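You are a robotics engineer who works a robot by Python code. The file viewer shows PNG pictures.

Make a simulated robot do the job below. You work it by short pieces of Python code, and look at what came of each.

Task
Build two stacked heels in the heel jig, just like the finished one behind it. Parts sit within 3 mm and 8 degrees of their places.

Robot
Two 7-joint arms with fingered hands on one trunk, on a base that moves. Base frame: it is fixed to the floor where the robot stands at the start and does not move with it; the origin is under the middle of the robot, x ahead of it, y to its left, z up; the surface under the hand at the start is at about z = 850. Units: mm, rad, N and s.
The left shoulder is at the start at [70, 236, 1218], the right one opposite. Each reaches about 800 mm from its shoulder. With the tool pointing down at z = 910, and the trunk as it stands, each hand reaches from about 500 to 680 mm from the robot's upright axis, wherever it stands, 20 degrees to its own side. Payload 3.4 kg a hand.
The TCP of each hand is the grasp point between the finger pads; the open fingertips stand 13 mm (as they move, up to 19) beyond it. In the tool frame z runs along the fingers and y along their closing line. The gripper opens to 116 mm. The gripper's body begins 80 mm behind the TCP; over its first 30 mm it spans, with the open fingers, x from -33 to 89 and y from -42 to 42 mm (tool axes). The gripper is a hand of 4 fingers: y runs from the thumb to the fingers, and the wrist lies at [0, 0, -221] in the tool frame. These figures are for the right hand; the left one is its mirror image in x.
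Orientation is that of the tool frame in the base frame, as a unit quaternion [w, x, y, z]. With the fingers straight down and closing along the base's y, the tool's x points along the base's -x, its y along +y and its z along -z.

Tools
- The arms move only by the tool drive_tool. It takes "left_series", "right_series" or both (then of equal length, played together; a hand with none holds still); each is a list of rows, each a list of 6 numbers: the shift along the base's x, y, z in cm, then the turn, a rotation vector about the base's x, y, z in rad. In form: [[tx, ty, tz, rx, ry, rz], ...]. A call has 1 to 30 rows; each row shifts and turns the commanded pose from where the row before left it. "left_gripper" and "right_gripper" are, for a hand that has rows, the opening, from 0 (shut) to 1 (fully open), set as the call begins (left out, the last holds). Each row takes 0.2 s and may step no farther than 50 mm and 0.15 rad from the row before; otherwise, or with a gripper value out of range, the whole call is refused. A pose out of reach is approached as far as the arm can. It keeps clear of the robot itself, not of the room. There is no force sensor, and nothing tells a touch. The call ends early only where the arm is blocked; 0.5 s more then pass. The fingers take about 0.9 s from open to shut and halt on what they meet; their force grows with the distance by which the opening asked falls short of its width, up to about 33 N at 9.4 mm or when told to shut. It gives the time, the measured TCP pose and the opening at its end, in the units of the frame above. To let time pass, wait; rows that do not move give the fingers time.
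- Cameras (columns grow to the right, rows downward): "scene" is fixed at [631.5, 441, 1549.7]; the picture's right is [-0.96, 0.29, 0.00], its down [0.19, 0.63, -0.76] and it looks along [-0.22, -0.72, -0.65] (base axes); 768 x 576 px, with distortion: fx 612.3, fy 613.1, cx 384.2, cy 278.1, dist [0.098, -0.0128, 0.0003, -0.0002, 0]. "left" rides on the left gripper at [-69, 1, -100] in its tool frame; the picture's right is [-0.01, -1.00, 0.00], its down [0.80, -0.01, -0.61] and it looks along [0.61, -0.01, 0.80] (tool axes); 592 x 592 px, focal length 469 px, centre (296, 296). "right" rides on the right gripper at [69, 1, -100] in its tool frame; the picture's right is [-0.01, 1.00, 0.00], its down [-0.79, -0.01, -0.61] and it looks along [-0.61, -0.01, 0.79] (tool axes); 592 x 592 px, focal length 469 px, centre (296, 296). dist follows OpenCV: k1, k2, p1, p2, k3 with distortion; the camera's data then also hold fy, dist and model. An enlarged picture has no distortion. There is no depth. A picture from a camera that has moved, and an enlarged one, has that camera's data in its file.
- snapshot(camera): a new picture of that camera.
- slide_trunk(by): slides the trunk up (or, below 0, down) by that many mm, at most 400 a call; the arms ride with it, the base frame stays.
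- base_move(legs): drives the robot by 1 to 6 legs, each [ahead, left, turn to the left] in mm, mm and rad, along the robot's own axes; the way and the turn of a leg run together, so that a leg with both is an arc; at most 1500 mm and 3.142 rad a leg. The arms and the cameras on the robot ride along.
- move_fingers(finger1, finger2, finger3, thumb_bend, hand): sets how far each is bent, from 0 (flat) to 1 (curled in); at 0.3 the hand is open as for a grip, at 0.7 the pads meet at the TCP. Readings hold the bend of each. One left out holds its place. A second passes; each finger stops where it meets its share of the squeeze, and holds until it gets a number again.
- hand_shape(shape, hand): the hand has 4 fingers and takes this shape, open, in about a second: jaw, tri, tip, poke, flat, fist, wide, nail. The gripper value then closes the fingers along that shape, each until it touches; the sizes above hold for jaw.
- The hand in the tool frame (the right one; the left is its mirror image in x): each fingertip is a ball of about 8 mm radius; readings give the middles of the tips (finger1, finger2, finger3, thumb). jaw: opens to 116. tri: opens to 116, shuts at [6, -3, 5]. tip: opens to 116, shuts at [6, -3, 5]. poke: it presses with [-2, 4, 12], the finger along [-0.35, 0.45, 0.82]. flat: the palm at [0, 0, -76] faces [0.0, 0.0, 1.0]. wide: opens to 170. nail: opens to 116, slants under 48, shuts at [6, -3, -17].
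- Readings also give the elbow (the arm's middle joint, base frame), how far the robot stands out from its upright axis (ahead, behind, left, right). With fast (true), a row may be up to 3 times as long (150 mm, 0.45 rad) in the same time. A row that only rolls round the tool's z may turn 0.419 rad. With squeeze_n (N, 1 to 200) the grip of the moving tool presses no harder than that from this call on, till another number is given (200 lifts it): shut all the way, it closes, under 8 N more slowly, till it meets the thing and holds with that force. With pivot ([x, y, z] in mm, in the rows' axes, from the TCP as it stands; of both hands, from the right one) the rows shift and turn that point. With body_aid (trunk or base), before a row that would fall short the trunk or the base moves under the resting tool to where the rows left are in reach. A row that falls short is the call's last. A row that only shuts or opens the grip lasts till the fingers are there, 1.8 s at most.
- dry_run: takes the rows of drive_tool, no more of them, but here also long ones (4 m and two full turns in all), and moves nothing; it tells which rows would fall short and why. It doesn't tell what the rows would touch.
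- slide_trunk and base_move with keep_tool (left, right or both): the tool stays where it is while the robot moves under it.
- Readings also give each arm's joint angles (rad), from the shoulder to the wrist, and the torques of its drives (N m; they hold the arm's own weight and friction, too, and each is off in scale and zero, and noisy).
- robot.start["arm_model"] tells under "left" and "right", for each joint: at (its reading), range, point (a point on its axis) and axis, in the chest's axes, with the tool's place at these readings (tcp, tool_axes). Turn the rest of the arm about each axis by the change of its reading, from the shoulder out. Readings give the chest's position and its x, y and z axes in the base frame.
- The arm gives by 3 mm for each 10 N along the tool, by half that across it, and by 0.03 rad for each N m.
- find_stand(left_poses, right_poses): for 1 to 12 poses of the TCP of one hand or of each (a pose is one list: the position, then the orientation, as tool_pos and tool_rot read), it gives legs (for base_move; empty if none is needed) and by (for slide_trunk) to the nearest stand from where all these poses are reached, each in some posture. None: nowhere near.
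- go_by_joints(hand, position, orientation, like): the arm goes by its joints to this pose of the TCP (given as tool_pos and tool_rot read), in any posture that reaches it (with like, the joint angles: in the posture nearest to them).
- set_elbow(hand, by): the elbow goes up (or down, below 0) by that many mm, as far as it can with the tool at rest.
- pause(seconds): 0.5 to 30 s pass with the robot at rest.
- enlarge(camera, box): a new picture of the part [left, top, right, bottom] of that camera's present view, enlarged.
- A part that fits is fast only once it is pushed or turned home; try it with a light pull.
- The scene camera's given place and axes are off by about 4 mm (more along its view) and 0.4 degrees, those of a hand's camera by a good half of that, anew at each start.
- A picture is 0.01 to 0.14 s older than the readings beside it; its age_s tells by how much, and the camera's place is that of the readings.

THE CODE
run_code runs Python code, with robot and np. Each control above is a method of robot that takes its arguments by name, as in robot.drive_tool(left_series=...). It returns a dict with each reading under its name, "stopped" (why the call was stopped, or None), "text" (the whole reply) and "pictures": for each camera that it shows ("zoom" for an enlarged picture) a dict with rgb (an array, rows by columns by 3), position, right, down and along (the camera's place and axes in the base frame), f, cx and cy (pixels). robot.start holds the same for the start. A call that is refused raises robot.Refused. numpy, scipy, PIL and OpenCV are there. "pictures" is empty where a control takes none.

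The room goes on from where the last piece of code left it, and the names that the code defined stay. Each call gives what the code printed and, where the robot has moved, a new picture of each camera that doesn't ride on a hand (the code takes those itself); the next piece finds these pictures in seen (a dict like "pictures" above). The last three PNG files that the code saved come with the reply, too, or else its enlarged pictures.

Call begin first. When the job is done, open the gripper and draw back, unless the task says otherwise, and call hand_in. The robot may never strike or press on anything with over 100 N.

Request:
begin()

```text
The code runs in /workdir/runs/start0.
t: 0.0
left_tool_pos: [404.5, -71.4, 1130.9]
left_tool_rot: [-0.001, 0.0, 1.0, 0.001]
left_gripper_width: 115.7
left_shape: jaw
left_bend: [0.3, 0.3, 0.3, 0.3]
left_fingertips: [[-19.6, 65.2, 4.8], [19.1, 65.9, 4.5], [19.1, -66.3, 5.3], [-19.5, -65.3, 4.9]]
left_joint angles: [1.724, 0.026, -1.316, 1.442, -1.449, 1.845, -0.119]
left_joint torques: [16.52, 1.46, 4.75, 0.65, 0.15, 0.07, 0.17]
left_elbow: [338.9, 215.9, 1267.4]
right_tool_pos: [317.2, -353.9, 1140.5]
right_tool_rot: [0.0, 0.0, 1.0, 0.001]
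right_gripper_width: 115.9
right_shape: jaw
right_bend: [0.3, 0.3, 0.3, 0.3]
right_fingertips: [[18.8, 66.0, 5.4], [-19.3, 66.5, 5.0], [-18.7, -65.4, 5.5], [20.2, -65.8, 4.9]]
right_joint angles: [0.503, 1.953, -0.117, 2.227, -1.052, 1.676, 2.135]
right_joint torques: [3.9, 6.61, 4.78, -2.58, 0.01, -0.01, 0.01]
right_elbow: [49.6, -490.4, 1319.2]
trunk travel left (down, up): [-725.0, 215.0]
robot x, y, heading: [0.6, -1.3, -0.004]
stands out: [501.0, 263.0, 293.0, 568.0]
chest position: [2.7, -2.6, 1218.9]
chest axes: [[1.0, 0.0, -0.0021], [0.0, 1.0, 0.0016], [0.0021, -0.0016, 1.0]]
at 0 s; pictures: scene
```

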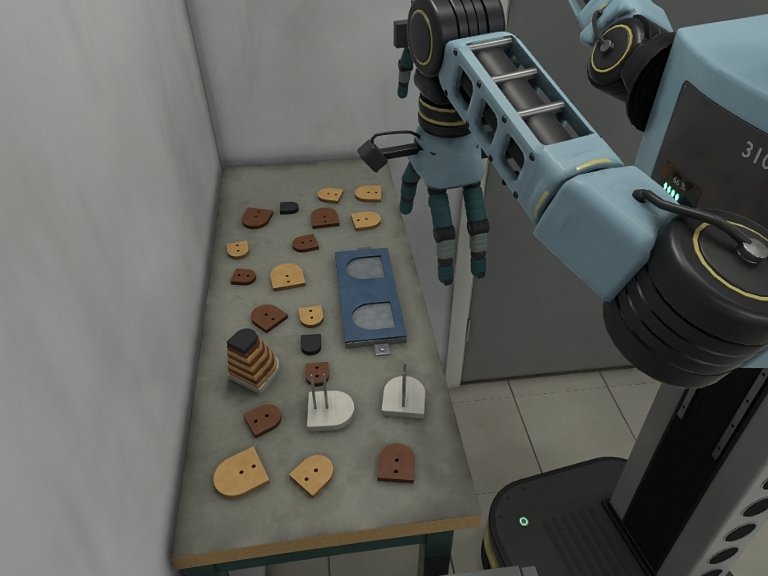

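```python
import json
from PIL import Image
print({k:(v if k not in('pictures',) else None) for k,v in robot.start.items()})
p=robot.start['pictures']['scene']
print({k:v for k,v in p.items() if k!='rgb'})
for i,b in enumerate([[200,300,440,510],[210,160,430,370],[215,320,305,400]]):
    r=robot.enlarge(camera='scene',box=b)
    z=r['pictures']['zoom']
    print({k:v for k,v in z.items() if k!='rgb'}, z['rgb'].shape)
    Image.fromarray(z['rgb']).save(f'z{i}.png')
```

```text
{'stopped': None, 'text': 't: 0.0\nleft_tool_pos: [404.5, -71.4, 1130.9]\nleft_tool_rot: [-0.001, 0.0, 1.0, 0.001]\nleft_gripper_width: 115.7\nleft_shape: jaw\nleft_bend: [0.3, 0.3, 0.3, 0.3]\nleft_fingertips: [[-19.6, 65.2, 4.8], [19.1, 65.9, 4.5], [19.1, -66.3, 5.3], [-19.5, -65.3, 4.9]]\nleft_joint angles: [1.724, 0.026, -1.316, 1.442, -1.449, 1.845, -0.119]\nleft_joint torques: [16.52, 1.46, 4.75, 0.65, 0.15, 0.07, 0.17]\nleft_elbow: [338.9, 215.9, 1267.4]\nright_tool_pos: [317.2, -353.9, 1140.5]\nright_tool_rot: [0.0, 0.0, 1.0, 0.001]\nright_gripper_width: 115.9\nright_shape: jaw\nright_bend: [0.3, 0.3, 0.3, 0.3]\nright_fingertips: [[18.8, 66.0, 5.4], [-19.3, 66.5, 5.0], [-18.7, -65.4, 5.5], [20.2, -65.8, 4.9]]\nright_joint angles: [0.503, 1.953, -0.117, 2.227, -1.052, 1.676, 2.135]\nright_joint torques: [3.9, 6.61, 4.78, -2.58, 0.01, -0.01, 0.01]\nright_elbow: [49.6, -490.4, 1319.2]\ntrunk travel left (down, up): [-725.0, 215.0]\nrobot x, y, heading: [0.6, -1.3, -0.004]\nstands out: [501.0, 263.0, 293.0, 568.0]\nchest position: [2.7, -2.6, 1218.9]\nchest axes: [[1.0, 0.0, -0.0021], [0.0, 1.0, 0.0016], [0.0021, -0.0016, 1.0]]', 't': 0.0, 'left_tool_pos': [404.5, -71.4, 1130.9], 'left_tool_rot': [-0.001, 0.0, 1.0, 0.001], 'left_gripper_width': 115.7, 'left_shape': 'jaw', 'left_bend': [0.3, 0.3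, 0.3, 0.3], 'left_fingertips': [[-19.6, 65.2, 4.8], [19.1, 65.9, 4.5], [19.1, -66.3, 5.3], [-19.5, -65.3, 4.9]], 'left_joint angles': [1.724, 0.026, -1.316, 1.442, -1.449, 1.845, -0.119], 'left_joint torques': [16.52, 1.46, 4.75, 0.65, 0.15, 0.07, 0.17], 'left_elbow': [338.9, 215.9, 1267.4], 'right_tool_pos': [317.2, -353.9, 1140.5], 'right_tool_rot': [0.0, 0.0, 1.0, 0.001], 'right_gripper_width': 115.9, 'right_shape': 'jaw', 'right_bend': [0.3, 0.3, 0.3, 0.3], 'right_fingertips': [[18.8, 66.0, 5.4], [-19.3, 66.5, 5.0], [-18.7, -65.4, 5.5], [20.2, -65.8, 4.9]], 'right_joint angles': [0.503, 1.953, -0.117, 2.227, -1.052, 1.676, 2.135], 'right_joint torques': [3.9, 6.61, 4.78, -2.58, 0.01, -0.01, 0.01], 'right_elbow': [49.6, -490.4, 1319.2], 'trunk travel left (down, up)': [-725.0, 215.0], 'robot x, y, heading': [0.6, -1.3, -0.004], 'stands out': [501.0, 263.0, 293.0, 568.0], 'chest position': [2.7, -2.6, 1218.9], 'chest axes': [[1.0, 0.0, -0.0021], [0.0, 1.0, 0.0016], [0.0021, -0.0016, 1.0]], 'pictures': None, 'arm_model': {'left': {'at': [1.72351, 0.02653, -1.31511, 1.44147, -1.44897, 1.84481, -0.11938], 'range': [[-1.15192, 2.96706], [-0.40143, 2.56563], [-2.56563, 2.56563], [0.03491, 2.51327], [-2.86234, 2.86234], [-2.00713, 2.00713], [-3.00197, 3.00197]], 'point': [[67.5, 171.2, 0.0], [67.5, 238.1, -0.2], [148.5, 240.3, 12.5], [337.2, 217.7, 49.3], [376.4, 129.3, 79.3], [399.9, -67.8, 135.7], [400.1, -68.0, 80.7]], 'axis': [[0.0, -1.0, 0.0016], [-0.1542, 0.0016, 0.988], [-0.9877, -0.0269, -0.1541], [0.1559, -0.2544, -0.9545], [-0.114, 0.9552, -0.2732], [0.9929, 0.1193, 0.003], [-0.0033, 0.0023, 1.0]], 'slides': [False, False, False, False, False, False, False], 'tcp': [400.6, -68.4, -85.8], 'tool_axes': [[-1.0, -0.0002, -0.0033], [-0.0002, 1.0, -0.0023], [0.0033, -0.0023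, -1.0]]}, 'right': {'at': [0.50265, 1.95337, -0.11764, 2.22721, -1.05313, 1.67482, 2.13384], 'range': [[-1.15192, 2.96706], [-0.40143, 2.56563], [-2.56563, 2.56563], [0.03491, 2.51327], [-2.86234, 2.86234], [-2.00713, 2.00713], [-3.00197, 3.00197]], 'point': [[67.4, -167.2, 0.5], [67.4, -234.1, 0.6], [52.6, -310.2, 27.5], [44.5, -488.9, 101.4], [138.2, -459.1, 125.8], [311.6, -349.4, 147.4], [311.7, -349.5, 92.4]], 'axis': [[0.0, -1.0, 0.0016], [-0.8753, -0.0008, -0.4836], [-0.1805, -0.9272, 0.3282], [-0.3429, 0.3721, 0.8625], [0.8405, 0.5316, 0.1048], [-0.5343, 0.8453, -0.0033], [0.0025, -0.0023, -1.0]], 'slides': [False, False, False, False, False, False, False], 'tcp': [312.2, -349.9, -74.0], 'tool_axes': [[-1.0, -0.0006, -0.0025], [-0.0006, 1.0, -0.0023], [0.0025, -0.0023, -1.0]]}}}
{'position': array([ 631.5,  441. , 1549.7]), 'right': array([-0.9565,  0.2918,  0.    ]), 'down': array([ 0.1907,  0.6252, -0.7568]), 'along': array([-0.2208, -0.7239, -0.6537]), 'f': 612.3, 'cx': 384.2, 'cy': 278.1, 'fy': 613.1, 'dist': array([ 0.098 , -0.0128,  0.0003, -0.0002,  0.    ]), 'model': 'radial', 'age_s': 0.042}
{'position': array([ 631.5,  441. , 1549.7]), 'right': array([-0.9565,  0.2918,  0.    ]), 'down': array([ 0.1907,  0.6252, -0.7568]), 'along': array([-0.2208, -0.7239, -0.6537]), 'f': 1707.0, 'cx': 560.7, 'cy': -60.5, 'age_s': 0.042} (576, 768, 3)
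{'position': array([ 631.5,  441. , 1549.7]), 'right': array([-0.9565,  0.2918,  0.    ]), 'down': array([ 0.1907,  0.6252, -0.7568]), 'along': array([-0.2208, -0.7239, -0.6537]), 'f': 1687.0, 'cx': 558.9, 'cy': 323.7, 'age_s': 0.042} (576, 768, 3)
{'position': array([ 631.5,  441. , 1549.7]), 'right': array([-0.9565,  0.2918,  0.    ]), 'down': array([ 0.1907,  0.6252, -0.7568]), 'along': array([-0.2208, -0.7239, -0.6537]), 'f': 4435.1, 'cx': 1277.2, 'cy': -300.8, 'age_s': 0.042} (576, 768, 3)
at 0 s; pictures: z0.png, z1.png, z2.png
```

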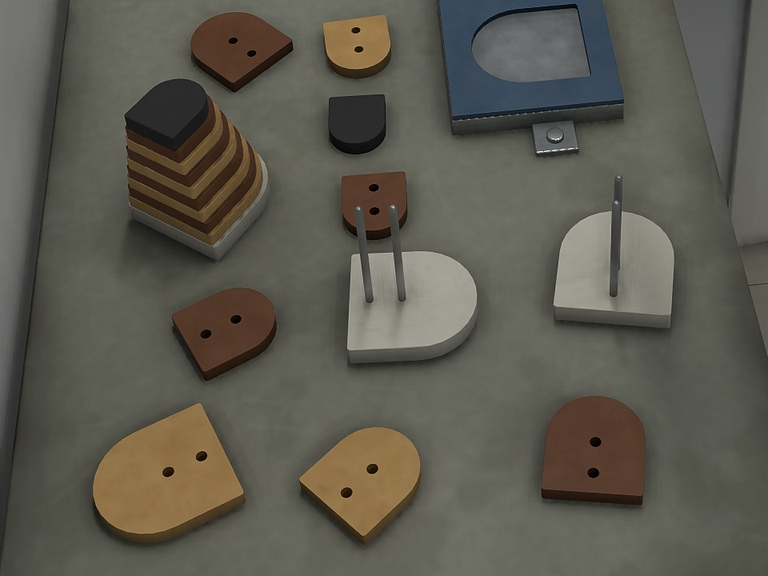

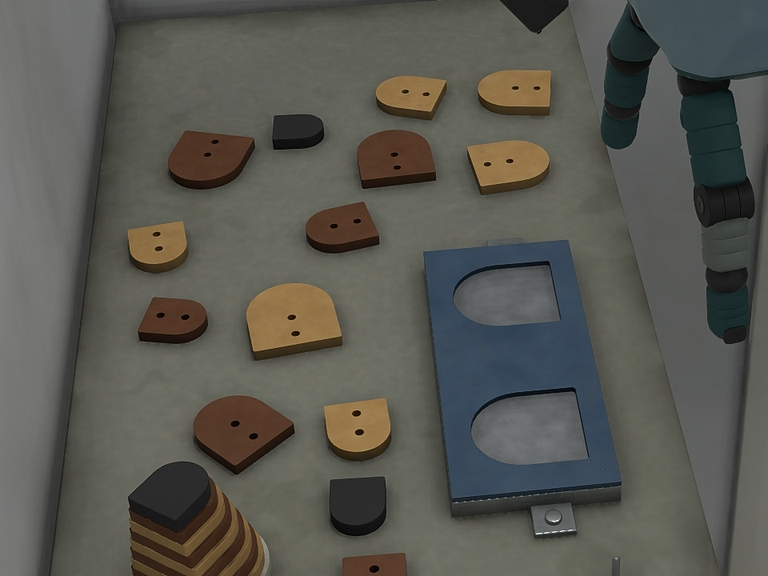

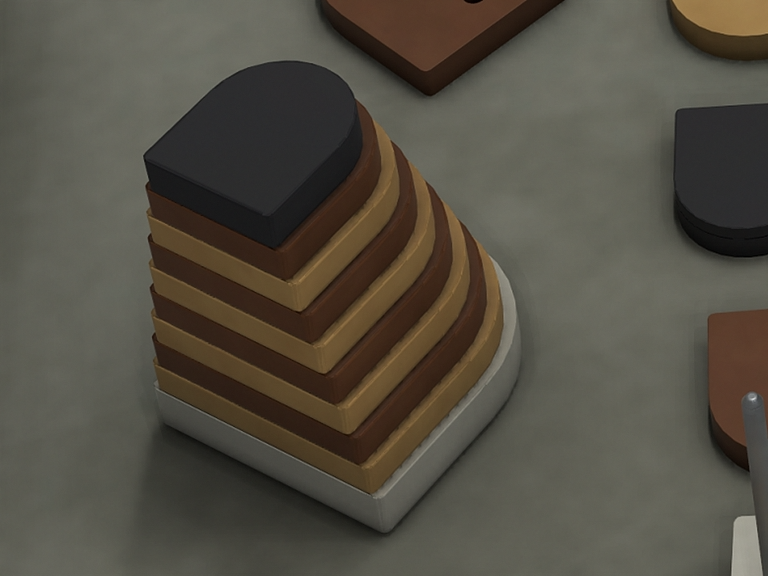

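```python
import cv2
from scipy.spatial.transform import Rotation as Rot
def ray(p,u,v):
    f=p['f']; fy=p.get('fy',f)
    if p.get('dist') is not None:
        K=np.array([[f,0,p['cx']],[0,fy,p['cy']],[0,0,1.]])
        x,y=cv2.undistortPoints(np.array([[[u,v]]],float),K,np.array(p['dist'],float))[0,0]
    else:
        x=(u-p['cx'])/f; y=(v-p['cy'])/fy
    return np.array(p['right'])*x+np.array(p['down'])*y+np.array(p['along'])
def hit(p,u,v,z):
    d=ray(p,u,v); o=np.array(p['position']); return o+d*(z-o[2])/d[2]
def proj(p,P):
    P=np.atleast_2d(np.array(P,float))-np.array(p['position'])
    x=P@np.array(p['right']); y=P@np.array(p['down']); z=P@np.array(p['along'])
    x=x/z;y=y/z
    if p.get('dist') is not None:
        k1,k2,p1,p2,k3=p['dist']; r2=x*x+y*y; s=1+k1*r2+k2*r2**2+k3*r2**3
        x,y=x*s+2*p1*x*y+p2*(r2+2*x*x), y*s+p1*(r2+2*y*y)+2*p2*x*y
    return np.stack([p['cx']+p['f']*x,p['cy']+p.get('fy',p['f'])*y],-1)
S0=robot.start['pictures']['scene']
pts={'t1':(241,472),'t2':(312,474),'b3':(396,463),'b4':(263,419),'b5':(317,373),'t6':(311,315),'b7':(268,317),'t8':(287,276),'b9':(243,276),'t10':(237,249),'b11':(305,243),'b12':(257,217),'b13':(324,217),'t14':(366,220),'t15':(330,195),'t16':(368,193),'k1':(311,342),'k2':(289,207),'w1':(330,408),'w2':(404,396),'sample':(255,370),'p1':(373,315),'p2':(365,267),'c1':(172,560),'c2':(480,518),'c3':(222,167),'c4':(388,160)}
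for k,v in pts.items(): print(k,hit(S0,*v,858).round())
for c in ['left','right']:
    r=robot.snapshot(camera=c); p=r['pictures'][c]
    print({k:v for k,v in p.items() if k!='rgb'})
    Image.fromarray(p['rgb']).save(c+'.png')
```

```text
t1 [677. -23. 858.]
t2 [594.   7. 858.]
b3 [488.  23. 858.]
b4 [640. -94. 858.]
b5 [ 554. -151.  858.]
t6 [ 537. -272.  858.]
b7 [ 604. -288.  858.]
t8 [ 557. -379.  858.]
b9 [ 629. -401.  858.]
t10 [ 630. -480.  858.]
b11 [ 509. -462.  858.]
b12 [ 581. -571.  858.]
b13 [ 457. -533.  858.]
t14 [ 381. -500.  858.]
t15 [ 428. -606.  858.]
t16 [ 352. -590.  858.]
k1 [ 549. -214.  858.]
k2 [ 516. -587.  858.]
w1 [550. -85. 858.]
w2 [445. -74. 858.]
sample [ 639. -184.  858.]
p1 [ 442. -243.  858.]
p2 [ 422. -363.  858.]
c1 [761.  62. 858.]
c2 [416. 120. 858.]
c3 [ 626. -778.  858.]
c4 [ 273. -705.  858.]
{'position': array([ 472.8,  -71.2, 1230.1]), 'right': array([ 8.5e-03, -1.0e+00,  8.0e-04]), 'down': array([-0.795 , -0.0062,  0.6066]), 'along': array([-0.6065, -0.0058, -0.795 ]), 'f': 469.1, 'cx': 296.0, 'cy': 296.0, 'age_s': 0.044}
{'position': array([ 247.3, -352.4, 1243.8]), 'right': array([6.8e-03, 1.0e+00, 2.0e-04]), 'down': array([ 0.7955, -0.0055,  0.606 ]), 'along': array([ 0.606 , -0.004 , -0.7954]), 'f': 469.1, 'cx': 296.0, 'cy': 296.0, 'age_s': 0.034}
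at 0 s; pictures: left.png, right.png
```

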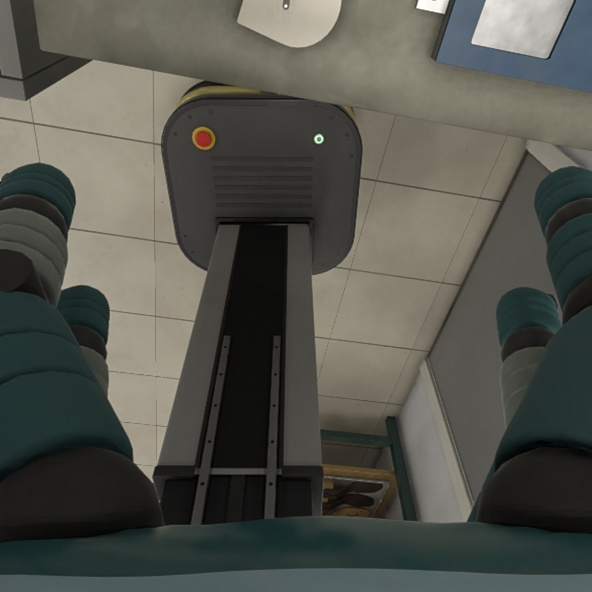

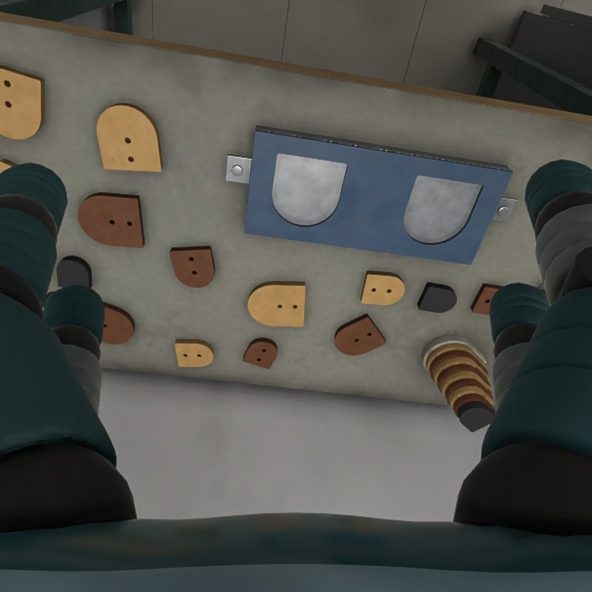

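```python
for i,b in enumerate([[220,100,520,300],[400,300,540,440],[340,240,480,380]]):
    r=robot.enlarge(camera='right',box=b)
    z=r['pictures']['zoom']
    print({k:v for k,v in z.items() if k!='rgb'}, z['rgb'].shape)
    Image.fromarray(z['rgb']).save(f'z{i}.png')
```

```text
{'position': array([ 247.3, -352.4, 1243.8]), 'right': array([6.8e-03, 1.0e+00, 2.0e-04]), 'down': array([ 0.7955, -0.0055,  0.606 ]), 'along': array([ 0.606 , -0.004 , -0.7954]), 'f': 925.7, 'cx': 150.0, 'cy': 485.4, 'age_s': 0.034} (592, 592, 3)
{'position': array([ 247.3, -352.4, 1243.8]), 'right': array([6.8e-03, 1.0e+00, 2.0e-04]), 'down': array([ 0.7955, -0.0055,  0.606 ]), 'along': array([ 0.606 , -0.004 , -0.7954]), 'f': 1983.6, 'cx': -439.8, 'cy': -16.9, 'age_s': 0.034} (592, 592, 3)
{'position': array([ 247.3, -352.4, 1243.8]), 'right': array([6.8e-03, 1.0e+00, 2.0e-04]), 'down': array([ 0.7955, -0.0055,  0.606 ]), 'along': array([ 0.606 , -0.004 , -0.7954]), 'f': 1983.6, 'cx': -186.1, 'cy': 236.8, 'age_s': 0.034} (592, 592, 3)
at 0 s; pictures: z0.png, z1.png, z2.png
```

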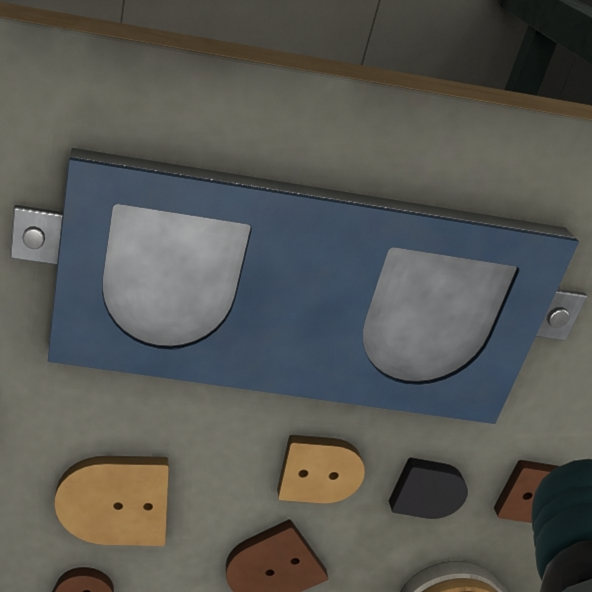

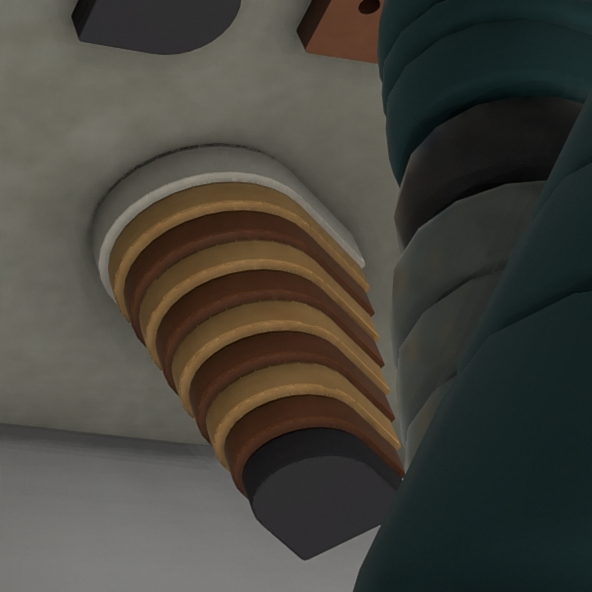

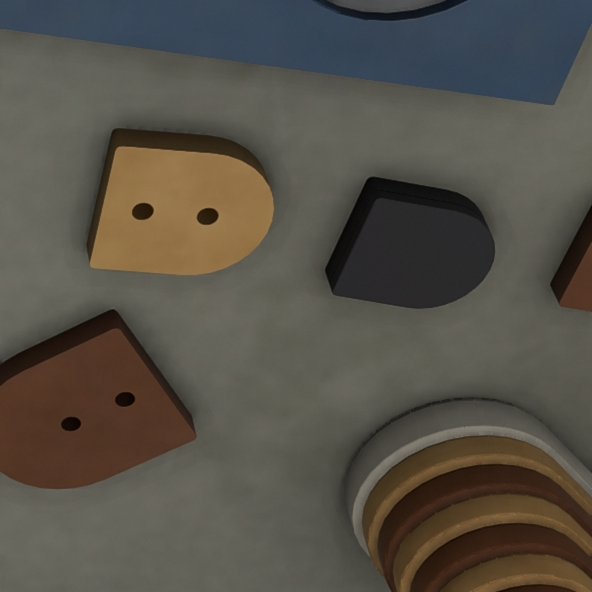

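```python
from scipy.optimize import least_squares
AM=robot.start['arm_model']
last=robot.start
def q2R(q): return Rot.from_quat([q[1],q[2],q[3],q[0]]).as_matrix()
def R2q(R):
    x,y,z,w=Rot.from_matrix(R).as_quat(); return [float(w),float(x),float(y),float(z)]
def Rz(a): return Rot.from_rotvec([0,0,a]).as_matrix()
RD=np.diag([-1.,1,-1])
def Rdown(yaw): return Rz(yaw)@RD
def fk(h,q,full=False):
    m=AM[h]; R=np.eye(3); t=np.zeros(3); pts=[]
    for i in range(7):
        a=np.array(m['axis'][i]);a=a/np.linalg.norm(a); p=np.array(m['point'][i])
        pts.append(R@p+t)
        Ri=Rot.from_rotvec(a*(q[i]-m['at'][i])).as_matrix()
        t=t+R@(p-Ri@p); R=R@Ri
    P=R@np.array(m['tcp'])+t; Rt=R@np.array(m['tool_axes']).T
    return (P,Rt,pts) if full else (P,Rt)
def ik(h,P,R,q0,chest):
    rg=np.array(AM[h]['range'])
    def f(q):
        p,r=fk(h,q)
        return np.r_[p+chest-P,200*Rot.from_matrix(r@R.T).as_rotvec(),0.05*(q-q0)]
    s=least_squares(f,np.clip(q0,rg[:,0]+.06,rg[:,1]-.06),bounds=(rg[:,0]+.05,rg[:,1]-.05))
    return s.x,np.linalg.norm(s.fun[:6])
q0=np.array(last['right_joint angles'])
for dz in [0,100,200]:
  print('dz',dz)
  for k in ['t1','t2','b3','b4','w1','w2','p1','p2','t10','b12','t15','t16']:
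    P=hit(S0,*pts[k],858)
    q,e=ik('right',P,Rdown(0),q0,np.array([2.7,-2.6,1218.9+dz]))
    print(k,P.round(),q.round(2),round(e,1))
r=robot.dry_run(right_series=[[10,3,-10,0,0,0],[0,0,-17,0,0,0]])
print(r['text'])
```

```text
dz 0
t1 [677. -23. 858.] [ 1.31 -0.22 -1.51  0.2  -1.75  1.16  2.01] 54.6
t2 [594.   7. 858.] [ 1.28 -0.32 -1.32  0.2  -1.96  1.33  2.1 ] 9.7
b3 [488.  23. 858.] [ 1.01  0.05 -1.22  1.18 -2.2   1.61  2.59] 0.0
b4 [640. -94. 858.] [ 1.34 -0.14 -1.71  0.2  -1.51  1.26  1.91] 16.6
w1 [550. -85. 858.] [ 1.04  0.23 -1.14  1.1  -2.15  1.58  2.32] 0.0
w2 [445. -74. 858.] [ 0.84  0.42 -1.12  1.66 -2.21  1.7   2.62] 0.0
p1 [ 442. -243.  858.] [ 0.66  0.87 -0.89  1.83 -2.11  1.62  2.32] 0.0
p2 [ 422. -363.  858.] [ 0.45  1.17 -0.69  1.83 -1.97  1.48  2.06] 0.0
t10 [ 630. -480.  858.] [ 1.25  0.48 -0.96  0.2  -2.08  1.26  1.25] 32.1
b12 [ 581. -571.  858.] [ 1.18  0.62 -0.59  0.2  -2.37  1.28  1.06] 31.9
t15 [ 428. -606.  858.] [ 0.6   1.2  -0.65  1.01 -1.82  1.4   1.25] 0.0
t16 [ 352. -590.  858.] [ 0.07  1.63 -0.59  1.43 -1.43  1.07  1.38] 0.0
dz 100
t1 [677. -23. 858.] [ 1.15 -0.21 -1.57  0.2  -1.77  0.93  2.03] 77.3
t2 [594.   7. 858.] [ 1.16 -0.3  -1.97  0.2  -1.39  1.03  2.11] 32.2
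b3 [488.  23. 858.] [ 0.9  -0.06 -1.26  0.87 -2.3   1.37  2.47] 0.0
b4 [640. -94. 858.] [ 1.13 -0.12 -1.43  0.2  -1.86  1.05  1.92] 39.1
w1 [550. -85. 858.] [ 0.95  0.09 -1.19  0.76 -2.21  1.33  2.2 ] 0.0
w2 [445. -74. 858.] [ 0.71  0.35 -1.17  1.43 -2.36  1.48  2.52] 0.0
p1 [ 442. -243.  858.] [ 0.55  0.77 -0.96  1.61 -2.25  1.41  2.24] 0.0
p2 [ 422. -363.  858.] [ 0.4   1.02 -0.81  1.6  -2.1   1.28  2.  ] 0.0
t10 [ 630. -480.  858.] [ 1.09  0.47 -1.15  0.2  -1.86  1.01  1.27] 54.6
b12 [ 581. -571.  858.] [ 1.02  0.61 -0.9   0.2  -2.    1.02  1.1 ] 54.4
t15 [ 428. -606.  858.] [ 0.68  0.96 -0.78  0.62 -1.84  1.2   1.08] 0.0
t16 [ 352. -590.  858.] [ 0.14  1.29 -0.61  1.18 -1.67  1.05  1.31] 0.0
dz 200
t1 [677. -23. 858.] [ 0.99 -0.18 -1.53  0.2  -1.9   0.72  2.05] 113.2
t2 [594.   7. 858.] [ 0.91 -0.26 -1.24  0.2  -2.23  0.84  2.11] 68.0
b3 [488.  23. 858.] [ 0.83 -0.35 -1.16  0.2  -2.4   0.98  2.21] 13.9
b4 [640. -94. 858.] [ 1.   -0.1  -1.71  0.2  -1.66  0.77  1.95] 74.9
w1 [550. -85. 858.] [ 0.93 -0.15 -1.47  0.2  -1.92  0.92  1.99] 20.4
w2 [445. -74. 858.] [ 0.64  0.19 -1.21  1.02 -2.42  1.21  2.39] 0.0
p1 [ 442. -243.  858.] [ 0.51  0.59 -1.04  1.24 -2.32  1.16  2.13] 0.0
p2 [ 422. -363.  858.] [ 0.41  0.81 -0.92  1.23 -2.17  1.07  1.88] 0.0
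t10 [ 630. -480.  858.] [ 0.93  0.44 -1.25  0.2  -1.75  0.75  1.3 ] 90.4
b12 [ 581. -571.  858.] [ 0.85  0.56 -0.91  0.2  -1.96  0.77  1.12] 90.2
t15 [ 428. -606.  858.] [ 0.71  0.72 -0.93  0.2  -1.71  0.89  0.89] 27.3
t16 [ 352. -590.  858.] [ 0.37  0.93 -0.75  0.64 -1.74  0.94  1.05] 0.0
every row is in reach
right fingertips at the last pose, as now bent (base frame): [[397.0, -257.0, 867.0], [435.0, -257.0, 867.0], [435.0, -389.0, 867.0], [397.0, -389.0, 867.0]]
at 0 s; pictures: scene
```

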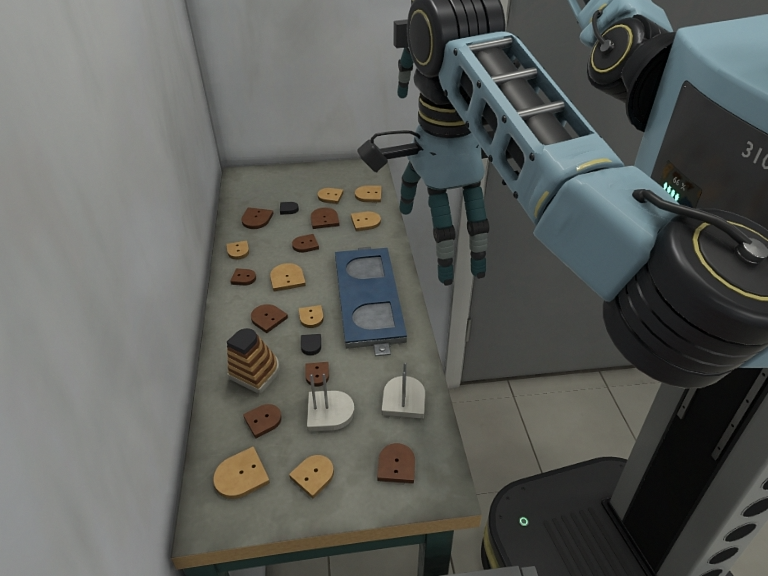

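```python
ST={'r':robot.start}
def upd(r):
    if 'right_tool_pos' in r: ST['r']=r
    if r.get('stopped'): print('STOPPED:',r['stopped'])
    return r
def pose(h='right'):
    r=ST['r']; return np.array(r[h+'_tool_pos'],float),q2R(r[h+'_tool_rot'])
def rows_to(P0,R0,P1,R1,step=40,astep=0.12):
    d=np.array(P1,float)-P0; rv=Rot.from_matrix(R1@R0.T).as_rotvec()
    n=int(max(1,np.ceil(np.linalg.norm(d)/step),np.ceil(np.linalg.norm(rv)/astep)))
    return [list(map(float,np.r_[d/10/n,rv/n])) for _ in range(n)]
def drive(rows,h='right',**kw):
    r=None
    for i in range(0,len(rows),30):
        r=upd(robot.drive_tool(**{h+'_series':rows[i:i+30]},**kw))
        if r.get('stopped'): break
    return r
def goto(P,R=None,h='right',step=40,astep=0.12,**kw):
    P0,R0=pose(h)
    if R is None: R=R0
    return drive(rows_to(P0,R0,P,R,step,astep),h,**kw)
def snap(c='right',name=None):
    r=robot.snapshot(camera=c); p=r['pictures'][c]
    if name: Image.fromarray(p['rgb']).save(name+'.png')
    return p
def zoom(box,c='right',name=None):
    r=robot.enlarge(camera=c,box=[float(b) for b in box]); p=r['pictures']['zoom']
    if name: Image.fromarray(p['rgb']).save(name+'.png')
    return p
print(robot.dry_run(left_series=[[-2,20,3,0,0,0],[-8,15,0,0,0,0]])['text'])
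r=goto([385,130,1160],h='left'); print(r['text'])
p=snap('left','left')
print(p['position'],robot.snapshot(camera='left').keys())
```

```text
every row is in reach
left fingertips at the last pose, as now bent (base frame): [[323.0, 345.0, 1156.0], [285.0, 345.0, 1156.0], [285.0, 213.0, 1156.0], [323.0, 213.0, 1156.0]]
t: 2.5
left_tool_pos: [386.1, 131.7, 1160.2]
left_tool_rot: [-0.001, 0.0, 1.0, 0.001]
left_gripper_width: 115.7
left_shape: jaw
left_bend: [0.3, 0.3, 0.3, 0.3]
left_fingertips: [[-19.6, 65.2, 4.8], [19.1, 65.9, 4.5], [19.1, -66.3, 5.3], [-19.5, -65.3, 4.9]]
left_joint angles: [1.923, 0.754, -1.426, 1.96, -1.176, 1.82, -0.297]
left_joint torques: [14.69, -0.34, 4.66, -0.55, 0.19, 0.11, 0.11]
left_elbow: [272.9, 404.2, 1299.2]
right_tool_pos: [317.4, -353.4, 1140.5]
right_tool_rot: [-0.001, 0.0, 1.0, 0.001]
right_gripper_width: 115.9
right_shape: jaw
right_bend: [0.3, 0.3, 0.3, 0.3]
right_fingertips: [[18.8, 66.0, 5.4], [-19.3, 66.5, 5.0], [-18.7, -65.4, 5.5], [20.2, -65.8, 4.9]]
right_joint angles: [0.501, 1.951, -0.115, 2.224, -1.052, 1.677, 2.131]
right_joint torques: [4.0, 6.49, 4.72, -2.52, 0.01, 0.01, 0.02]
right_elbow: [49.1, -494.6, 1319.9]
left joints allow a turn about the tool's z of: [2.618, -3.84]
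trunk travel left (down, up): [-725.0, 215.0]
robot x, y, heading: [0.6, -1.3, -0.004]
stands out: [482.0, 263.0, 466.0, 567.0]
chest position: [1.5, -1.1, 1217.5]
chest axes: [[1.0, 0.0, -0.0019], [0.0, 1.0, 0.0008], [0.0019, -0.0008, 1.0]]
[ 456.   132.6 1261.3] dict_keys(['stopped', 'text', 'taken', 'pictures'])
at 3 s; pictures: scene, left.png
```

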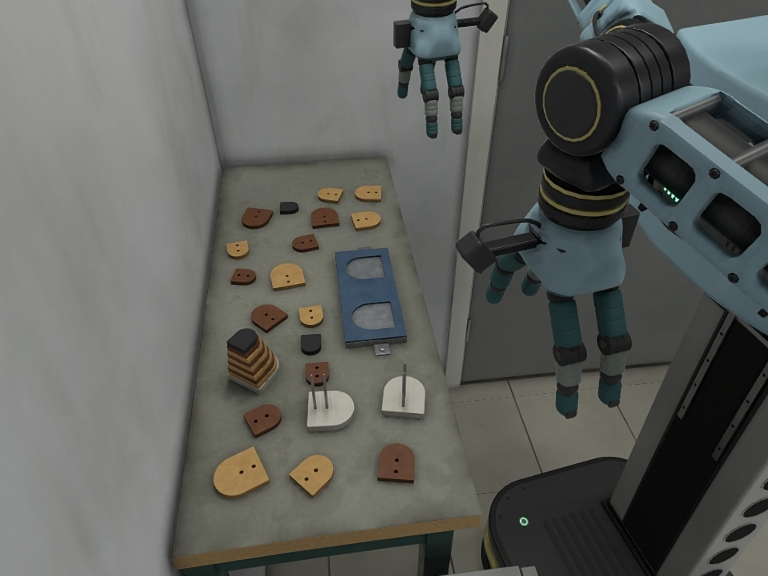

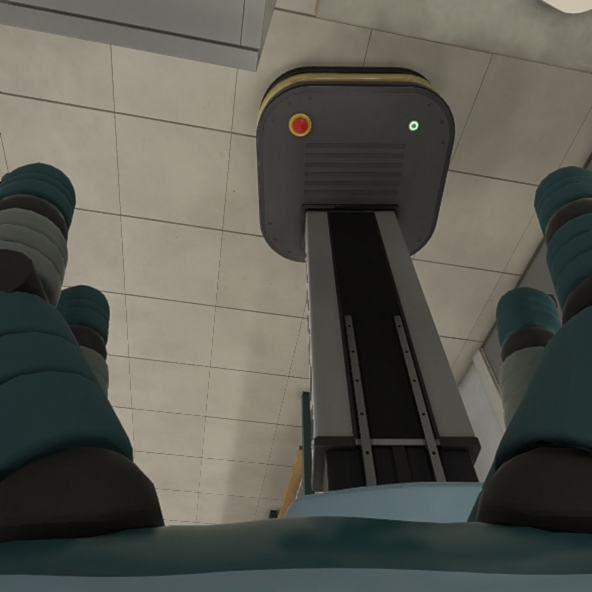

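```python
L1=p; S1=seen['scene']
r=goto([330,300,1160],h='left')
L2=snap('left','left2')
R=Rot.from_rotvec([0,-0.45,0]).as_matrix()@RD
print(robot.dry_run(left_series=rows_to(*pose('left'),[300,300,1160],R))['text'])
r=goto([300,300,1160],R,h='left')
L3=snap('left','left3')
print(r['text'])
```

```text
left hand would fall short: row 4 (row 4: joint 4 at its end (1 is at the shoulder); short by 9.0 mm and 0.105 rad; the last pose is in reach with the trunk moved by -50.0 mm; with body_aid the robot looks for a place from which the rows are in reach)
left fingertips at the last pose, as now bent (base frame): [[318.0, 369.0, 1165.0], [284.0, 369.0, 1148.0], [284.0, 237.0, 1148.0], [318.0, 237.0, 1165.0]]
t: 5.5
left_tool_pos: [308.7, 302.5, 1162.9]
left_tool_rot: [0.163, 0.0, 0.987, 0.002]
left_gripper_width: 115.7
left_shape: jaw
left_bend: [0.3, 0.3, 0.3, 0.3]
left_fingertips: [[-19.6, 65.2, 4.8], [19.1, 65.9, 4.5], [19.1, -66.3, 5.3], [-19.5, -65.3, 4.9]]
left_joint angles: [1.979, 1.669, -1.237, 2.512, -1.237, 1.819, -0.688]
left_joint torques: [3.73, -4.14, 2.87, -1.51, 0.01, -0.06, 0.2]
left_elbow: [65.8, 511.8, 1226.9]
left hand out of reach, approached as far as the arm can: row 4 (row 4: joint 4 at its end (1 is at the shoulder); short by 8.0 mm and 0.105 rad)
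right_tool_pos: [317.1, -352.8, 1141.8]
right_tool_rot: [-0.001, 0.0, 1.0, 0.001]
right_gripper_width: 115.9
right_shape: jaw
right_bend: [0.3, 0.3, 0.3, 0.3]
right_fingertips: [[18.8, 66.0, 5.4], [-19.3, 66.5, 5.0], [-18.7, -65.4, 5.5], [20.2, -65.8, 4.9]]
right_joint angles: [0.494, 1.95, -0.115, 2.222, -1.056, 1.674, 2.133]
right_joint torques: [4.41, 6.98, 4.64, -2.41, -0.02, 0.0, 0.01]
right_elbow: [48.0, -491.8, 1316.8]
left joints allow a turn about the tool's z of: [2.269, -3.665]
trunk travel left (down, up): [-725.0, 215.0]
robot x, y, heading: [0.6, -1.3, -0.004]
stands out: [367.0, 263.0, 577.0, 567.0]
chest position: [1.8, -0.2, 1218.1]
chest axes: [[1.0, 0.0, -0.0012], [0.0, 1.0, 0.0001], [0.0012, -0.0001, 1.0]]
at 6 s; pictures: scene, left2.png, left3.png
```

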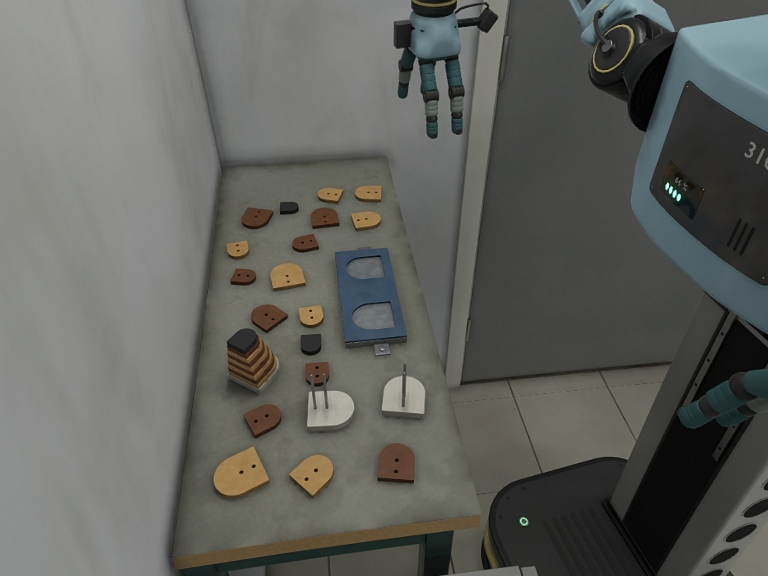

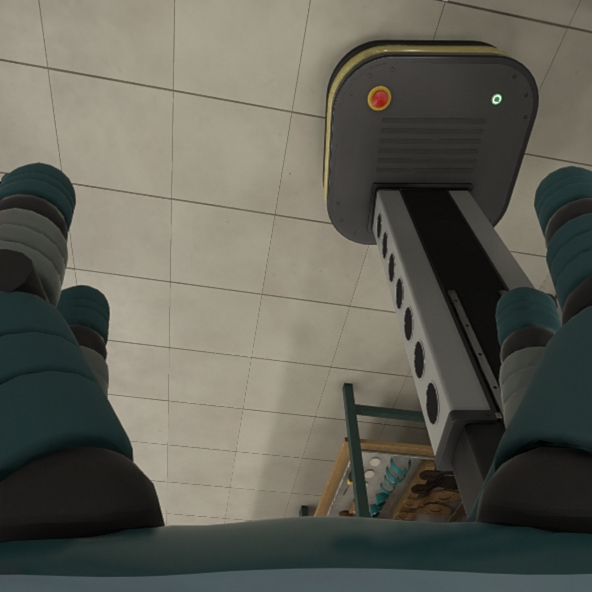

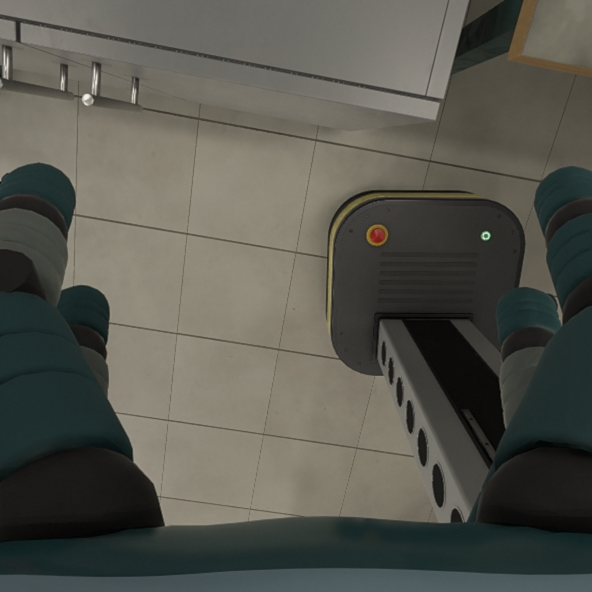

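```python
def tri(obs):
    A=np.zeros((3,3));b=np.zeros(3)
    for p,(u,v) in obs:
        d=ray(p,u,v);d/=np.linalg.norm(d);M=np.eye(3)-np.outer(d,d);A+=M;b+=M@np.array(p['position'])
    X=np.linalg.solve(A,b)
    return X,[ (proj(p,X)[0]-uv).round(1) for p,uv in obs]
th=-0.1716
def uv(P): return np.r_[Rz(-th)[:2,:2]@np.array(P)[:2],P[2]].round(1)
X,e=tri([(L1,(257,70)),(L3,(437,120)),(S1,(537,567))]);print(X,uv(X),e)
print(uv(hit(L3,350,130,0)),uv(hit(L3,0,80,0)))
X,e=tri([(L3,(508,57)),(S1,(480,518))]);print(X,uv(X),e)
for u,v in [(330,235),(340,205),(360,192),(440,190),(480,195),(515,215),(525,245)]: print(hit(L3,u,v,150).round())
for u,v in [(222,167),(388,158),(172,560),(480,518),(195,400)]: print(uv(hit(S1,u,v,850)))
z=zoom([170,0,330,200],'scene','z0')
z=zoom([150,400,350,576],'scene','z1')
```

```text
[359.43396884 168.53103383 802.21850023] [325.4 227.4 802.2] [array([-1.1,  0.4]), array([1.4, 0.7]), array([-0.7,  0.7])]
[331.9 226.6   0. ] [ 288.  1109.9    0. ]
[410.06404275 118.77279974 839.49125384] [383.8 187.1 839.5] [array([ 8.7, -1.5]), array([2.5, 5.7])]
[122. 220. 150.]
[194. 198. 150.]
[225. 152. 150.]
[232. -36. 150.]
[ 221. -132.  150.]
[ 175. -222.  150.]
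[ 103. -258.  150.]
[ 752.  -673.6  850. ]
[ 386.6 -670.2  850. ]
[741.8 187.2 850. ]
[387.4 185.3 850. ]
[742.9 -34.7 850. ]
at 6 s; pictures: z0.png, z1.png
```

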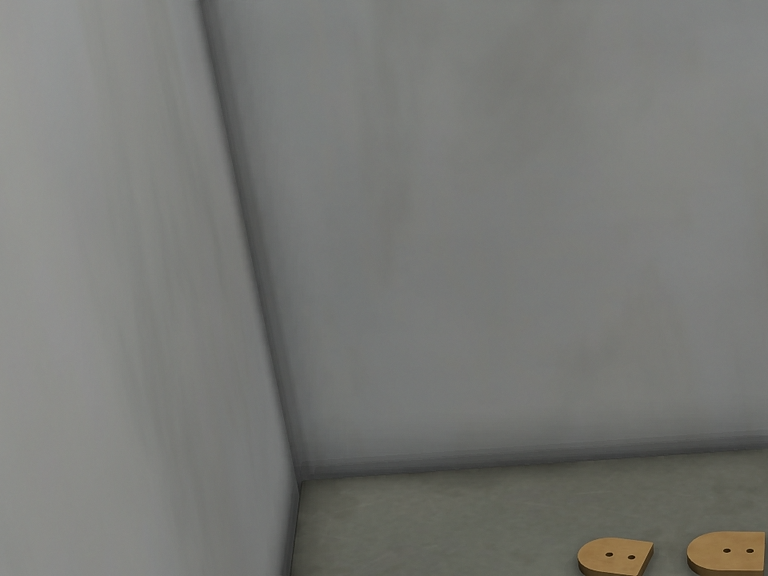

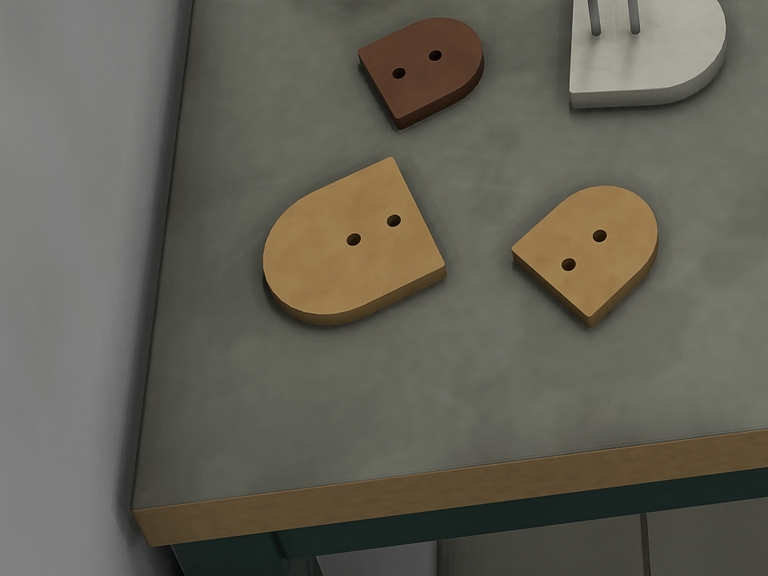

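```python
def ik_at(P,yaw,bx,by,bh,dz,q0):
    Pl=Rz(-bh)@(np.array(P,float)-[bx,by,0])
    return ik('right',Pl,Rdown(yaw-bh),q0,np.array([2,-1,1218.+dz]))
q0=np.array([0.6,1.2,-0.7,1.8,-1.8,1.5,1.5])
for (bx,by,bh) in [(54,-9,0.18),(70,-12,0.0)]:
  print(bx,by,bh)
  for k,z in [('t1',858),('t1',950),('b4',858),('t10',858),('b12',858),('t16',858),('p1',865),('p1',1000),('p2',865),('p2',1000)]:
    P=hit(S0,*pts[k],858);P[2]=z
    q,e=ik_at(P,th,bx,by,bh,0,q0)
    print(k,P.round(),q.round(2),round(e,1))
```

```text
54 -9 0.18
t1 [677. -23. 858.] [ 1.16  0.06 -1.01  0.57 -2.23  1.49  2.34] 0.0
t1 [677. -23. 950.] [ 1.25  0.14 -0.97  0.79 -2.19  1.71  2.43] 0.0
b4 [640. -94. 858.] [ 0.94  0.42 -0.92  1.17 -2.23  1.63  2.46] 0.0
t10 [ 630. -480.  858.] [ 0.82  1.01 -0.73  0.87 -1.96  1.46  1.64] 0.0
b12 [ 581. -571.  858.] [ 0.72  1.15 -0.68  0.76 -1.85  1.41  1.41] 0.0
t16 [ 352. -590.  858.] [ 0.72  2.02 -1.58  1.67 -1.2   0.78  1.41] 0.0
p1 [ 442. -243.  865.] [ 0.35  1.35 -0.76  2.23 -1.99  1.39  2.74] 0.0
p1 [ 442. -243. 1000.] [-0.22  1.91  0.14  2.35 -1.39  1.27  2.73] 0.0
p2 [ 422. -363.  865.] [ 0.5   1.8  -1.09  2.18 -1.74  0.99  2.41] 0.0
p2 [ 422. -363. 1000.] [ 0.8   2.01 -0.95  2.29 -1.4   1.31  2.29] 0.0
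70 -12 0.0
t1 [677. -23. 858.] [ 1.29 -0.28 -1.41  0.2  -1.86  1.31  2.23] 13.3
t1 [677. -23. 950.] [ 1.41 -0.31 -0.93  0.2  -2.28  1.54  2.21] 3.4
b4 [640. -94. 858.] [ 1.04  0.13 -1.02  0.93 -2.26  1.59  2.38] 0.0
t10 [ 630. -480.  858.] [ 1.02  0.73 -0.86  0.71 -2.07  1.48  1.6 ] 0.0
b12 [ 581. -571.  858.] [ 0.97  0.88 -0.8   0.65 -2.01  1.45  1.4 ] 0.0
t16 [ 352. -590.  858.] [ 0.55  1.85 -1.24  1.69 -1.36  0.89  1.55] 0.0
p1 [ 442. -243.  865.] [ 0.45  0.98 -0.78  2.13 -2.14  1.65  2.63] 0.0
p1 [ 442. -243. 1000.] [ 0.78  1.03 -0.71  2.25 -1.78  1.92  2.76] 0.0
p2 [ 422. -363.  865.] [ 0.4   1.47 -0.81  2.12 -1.87  1.28  2.4 ] 0.0
p2 [ 422. -363. 1000.] [ 0.01  1.19  0.15  2.24 -1.79  1.93  2.34] 0.0
at 6 s; pictures: none, as the robot has not moved
```

```python
r=upd(robot.base_move(legs=[[0,0,0.184],[52,-18,0]])); print(r['text'])
L4=snap('left','left'); R4=snap('right','right')
```

```text
t: 7.7
left_tool_pos: [303.6, 345.2, 1163.4]
left_tool_rot: [0.159, -0.091, 0.983, 0.017]
left_gripper_width: 115.7
left_shape: jaw
left_bend: [0.3, 0.3, 0.3, 0.3]
left_fingertips: [[-19.6, 65.2, 4.8], [19.1, 65.9, 4.5], [19.1, -66.3, 5.3], [-19.5, -65.3, 4.9]]
left_joint angles: [1.977, 1.665, -1.237, 2.512, -1.237, 1.819, -0.684]
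left_joint torques: [4.57, -3.7, 2.99, -1.37, 0.01, -0.02, 0.17]
left_elbow: [29.1, 507.8, 1228.1]
right_tool_pos: [433.1, -295.4, 1140.4]
right_tool_rot: [-0.004, -0.093, 0.996, 0.001]
right_gripper_width: 115.9
right_shape: jaw
right_bend: [0.3, 0.3, 0.3, 0.3]
right_fingertips: [[18.8, 66.0, 5.4], [-19.3, 66.5, 5.0], [-18.7, -65.4, 5.5], [20.2, -65.8, 4.9]]
right_joint angles: [0.494, 1.95, -0.115, 2.222, -1.056, 1.676, 2.131]
right_joint torques: [4.24, 6.66, 4.93, -2.6, 0.05, 0.1, 0.04]
right_elbow: [192.0, -480.6, 1320.0]
trunk travel left (down, up): [-725.0, 215.0]
robot x, y, heading: [56.8, -11.6, 0.178]
stands out: [370.0, 263.0, 576.0, 568.0]
chest position: [59.0, -8.2, 1218.2]
chest axes: [[0.9829, 0.184, -0.0035], [-0.184, 0.9829, 0.0008], [0.0036, -0.0001, 1.0]]
at 8 s; pictures: scene, left.png, right.png
```

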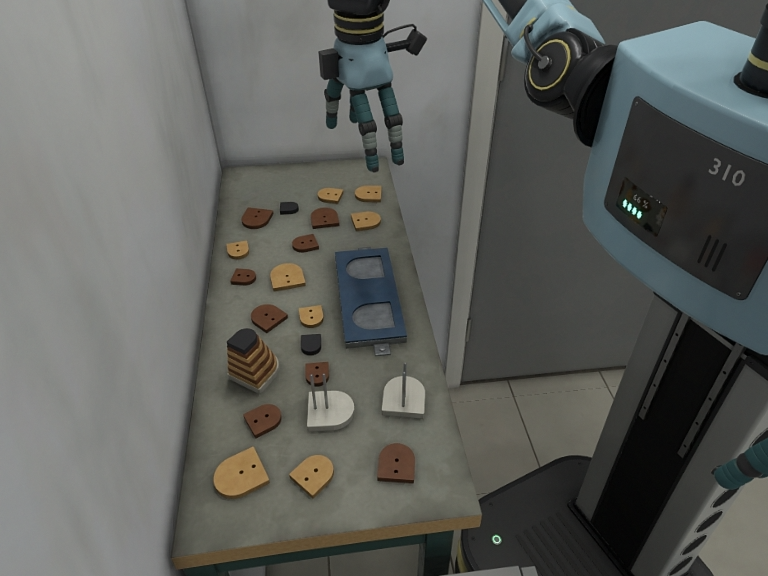

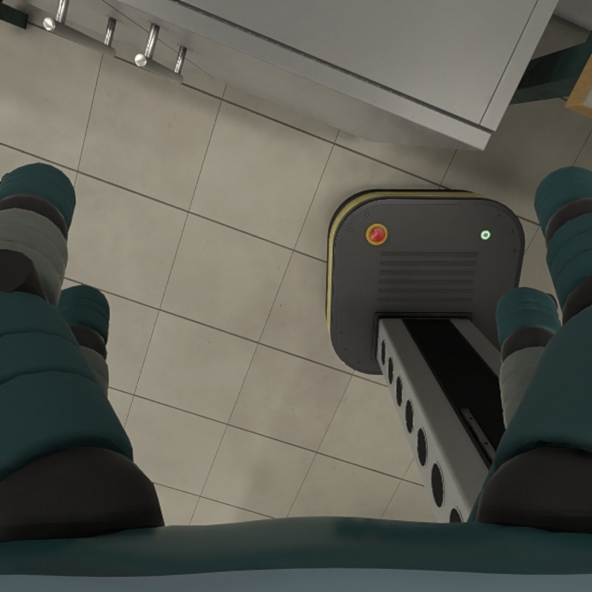

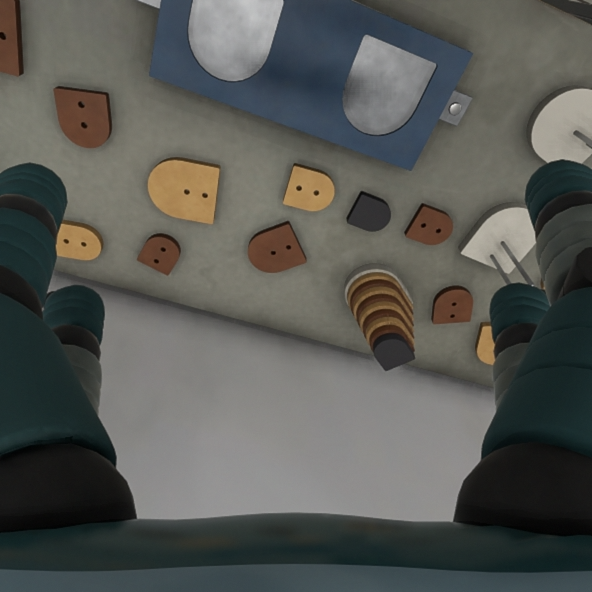

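```python
def grip(g,n=1,h='right',**kw):
    return upd(robot.drive_tool(**{h+'_series':[[0]*6]*n,h+'_gripper':float(g)},**kw))
FT={}
for sh in ['tri','nail','tip']:
    r=upd(robot.hand_shape(shape=sh,hand='right'))
    print(sh,r['right_gripper_width'],r['right_fingertips'],r['right_bend'])
    ims=[]
    for g in [0.7,0.5,0.35,0.2]:
        r=grip(g)
        print('  ',g,r['right_gripper_width'],r['right_fingertips'],r['right_bend'])
        FT[sh,g]=r['right_fingertips']
        if g==0.35:
            a=snap('right')['rgb']; b=zoom([290,20,450,200],'scene')['rgb']
            Image.fromarray(np.hstack([a[:576],b])).save(sh+'.png')
```

```text
tri 115.9 [[18.8, 66.0, 5.4], [-19.3, 66.5, 5.0], [-18.7, -65.4, 5.5], [20.2, -65.8, 4.9]] [0.3, 0.3, 0.3, 0.3]
   0.7 81.4 [[19.5, 48.1, 5.0], [-18.7, 48.0, 4.9], [-19.1, -48.4, 5.9], [18.5, -48.2, 5.3]] [0.42, 0.42, 0.42, 0.41]
   0.5 57.3 [[19.2, 35.8, 4.7], [-19.2, 35.5, 4.3], [-18.8, -36.2, 4.9], [18.7, -37.0, 4.3]] [0.51, 0.51, 0.51, 0.51]
   0.35 40.0 [[19.1, 27.4, 5.1], [-18.7, 27.6, 4.5], [-18.7, -28.6, 6.0], [19.0, -27.9, 3.9]] [0.56, 0.56, 0.56, 0.56]
   0.2 23.4 [[18.6, 18.2, 4.1], [-18.5, 19.2, 3.9], [-19.2, -19.1, 4.0], [19.6, -19.4, 4.9]] [0.62, 0.62, 0.62, 0.62]
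nail 116.1 [[19.7, 64.9, 5.4], [-19.8, 64.7, 5.4], [-19.9, -65.4, 5.3], [19.0, -65.3, 4.1]] [0.31, 0.31, 0.31, 0.26]
   0.7 82.1 [[18.7, 48.1, 5.3], [-19.6, 47.4, 5.6], [-18.8, -48.6, 5.4], [18.9, -48.0, 5.4]] [0.42, 0.42, 0.42, 0.42]
   0.5 58.8 [[18.6, 32.9, -7.2], [-18.9, 33.0, -7.5], [-19.5, -32.8, -6.8], [18.2, -35.0, -6.5]] [0.54, 0.54, 0.54, 0.48]
   0.35 41.7 [[18.4, 25.2, -14.8], [-19.7, 25.6, -14.8], [-19.0, -25.1, -15.5], [18.8, -26.0, -15.1]] [0.61, 0.61, 0.61, 0.48]
   0.2 22.0 [[19.1, 18.0, -16.9], [-19.1, 17.9, -17.5], [-19.0, -17.7, -18.5], [18.6, -18.8, -17.8]] [0.69, 0.69, 0.69, 0.48]
tip 115.7 [[18.3, 65.4, 5.3], [-19.2, 64.9, 5.5], [-19.2, -65.0, 4.9], [19.6, -63.9, 4.7]] [0.31, 0.31, 0.31, 0.3]
   0.7 82.8 [[19.1, 47.2, 5.7], [-19.3, 46.9, 6.0], [-19.4, -46.7, 5.7], [19.0, -47.3, 5.0]] [0.43, 0.43, 0.43, 0.41]
   0.5 57.2 [[19.9, 35.9, 5.4], [-19.4, 35.5, 5.3], [-18.9, -36.2, 5.4], [18.6, -36.7, 5.0]] [0.5, 0.5, 0.5, 0.5]
   0.35 39.8 [[18.2, 27.5, 5.3], [-19.0, 28.0, 4.4], [-19.6, -28.3, 5.2], [19.5, -28.2, 5.2]] [0.56, 0.56, 0.56, 0.56]
   0.2 21.1 [[18.3, 15.5, 2.9], [-18.4, 15.0, 2.4], [-19.8, -14.8, 2.7], [18.9, -16.9, 3.6]] [0.65, 0.65, 0.65, 0.63]
at 26 s; pictures: scene, tri.png, nail.png, tip.png
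```

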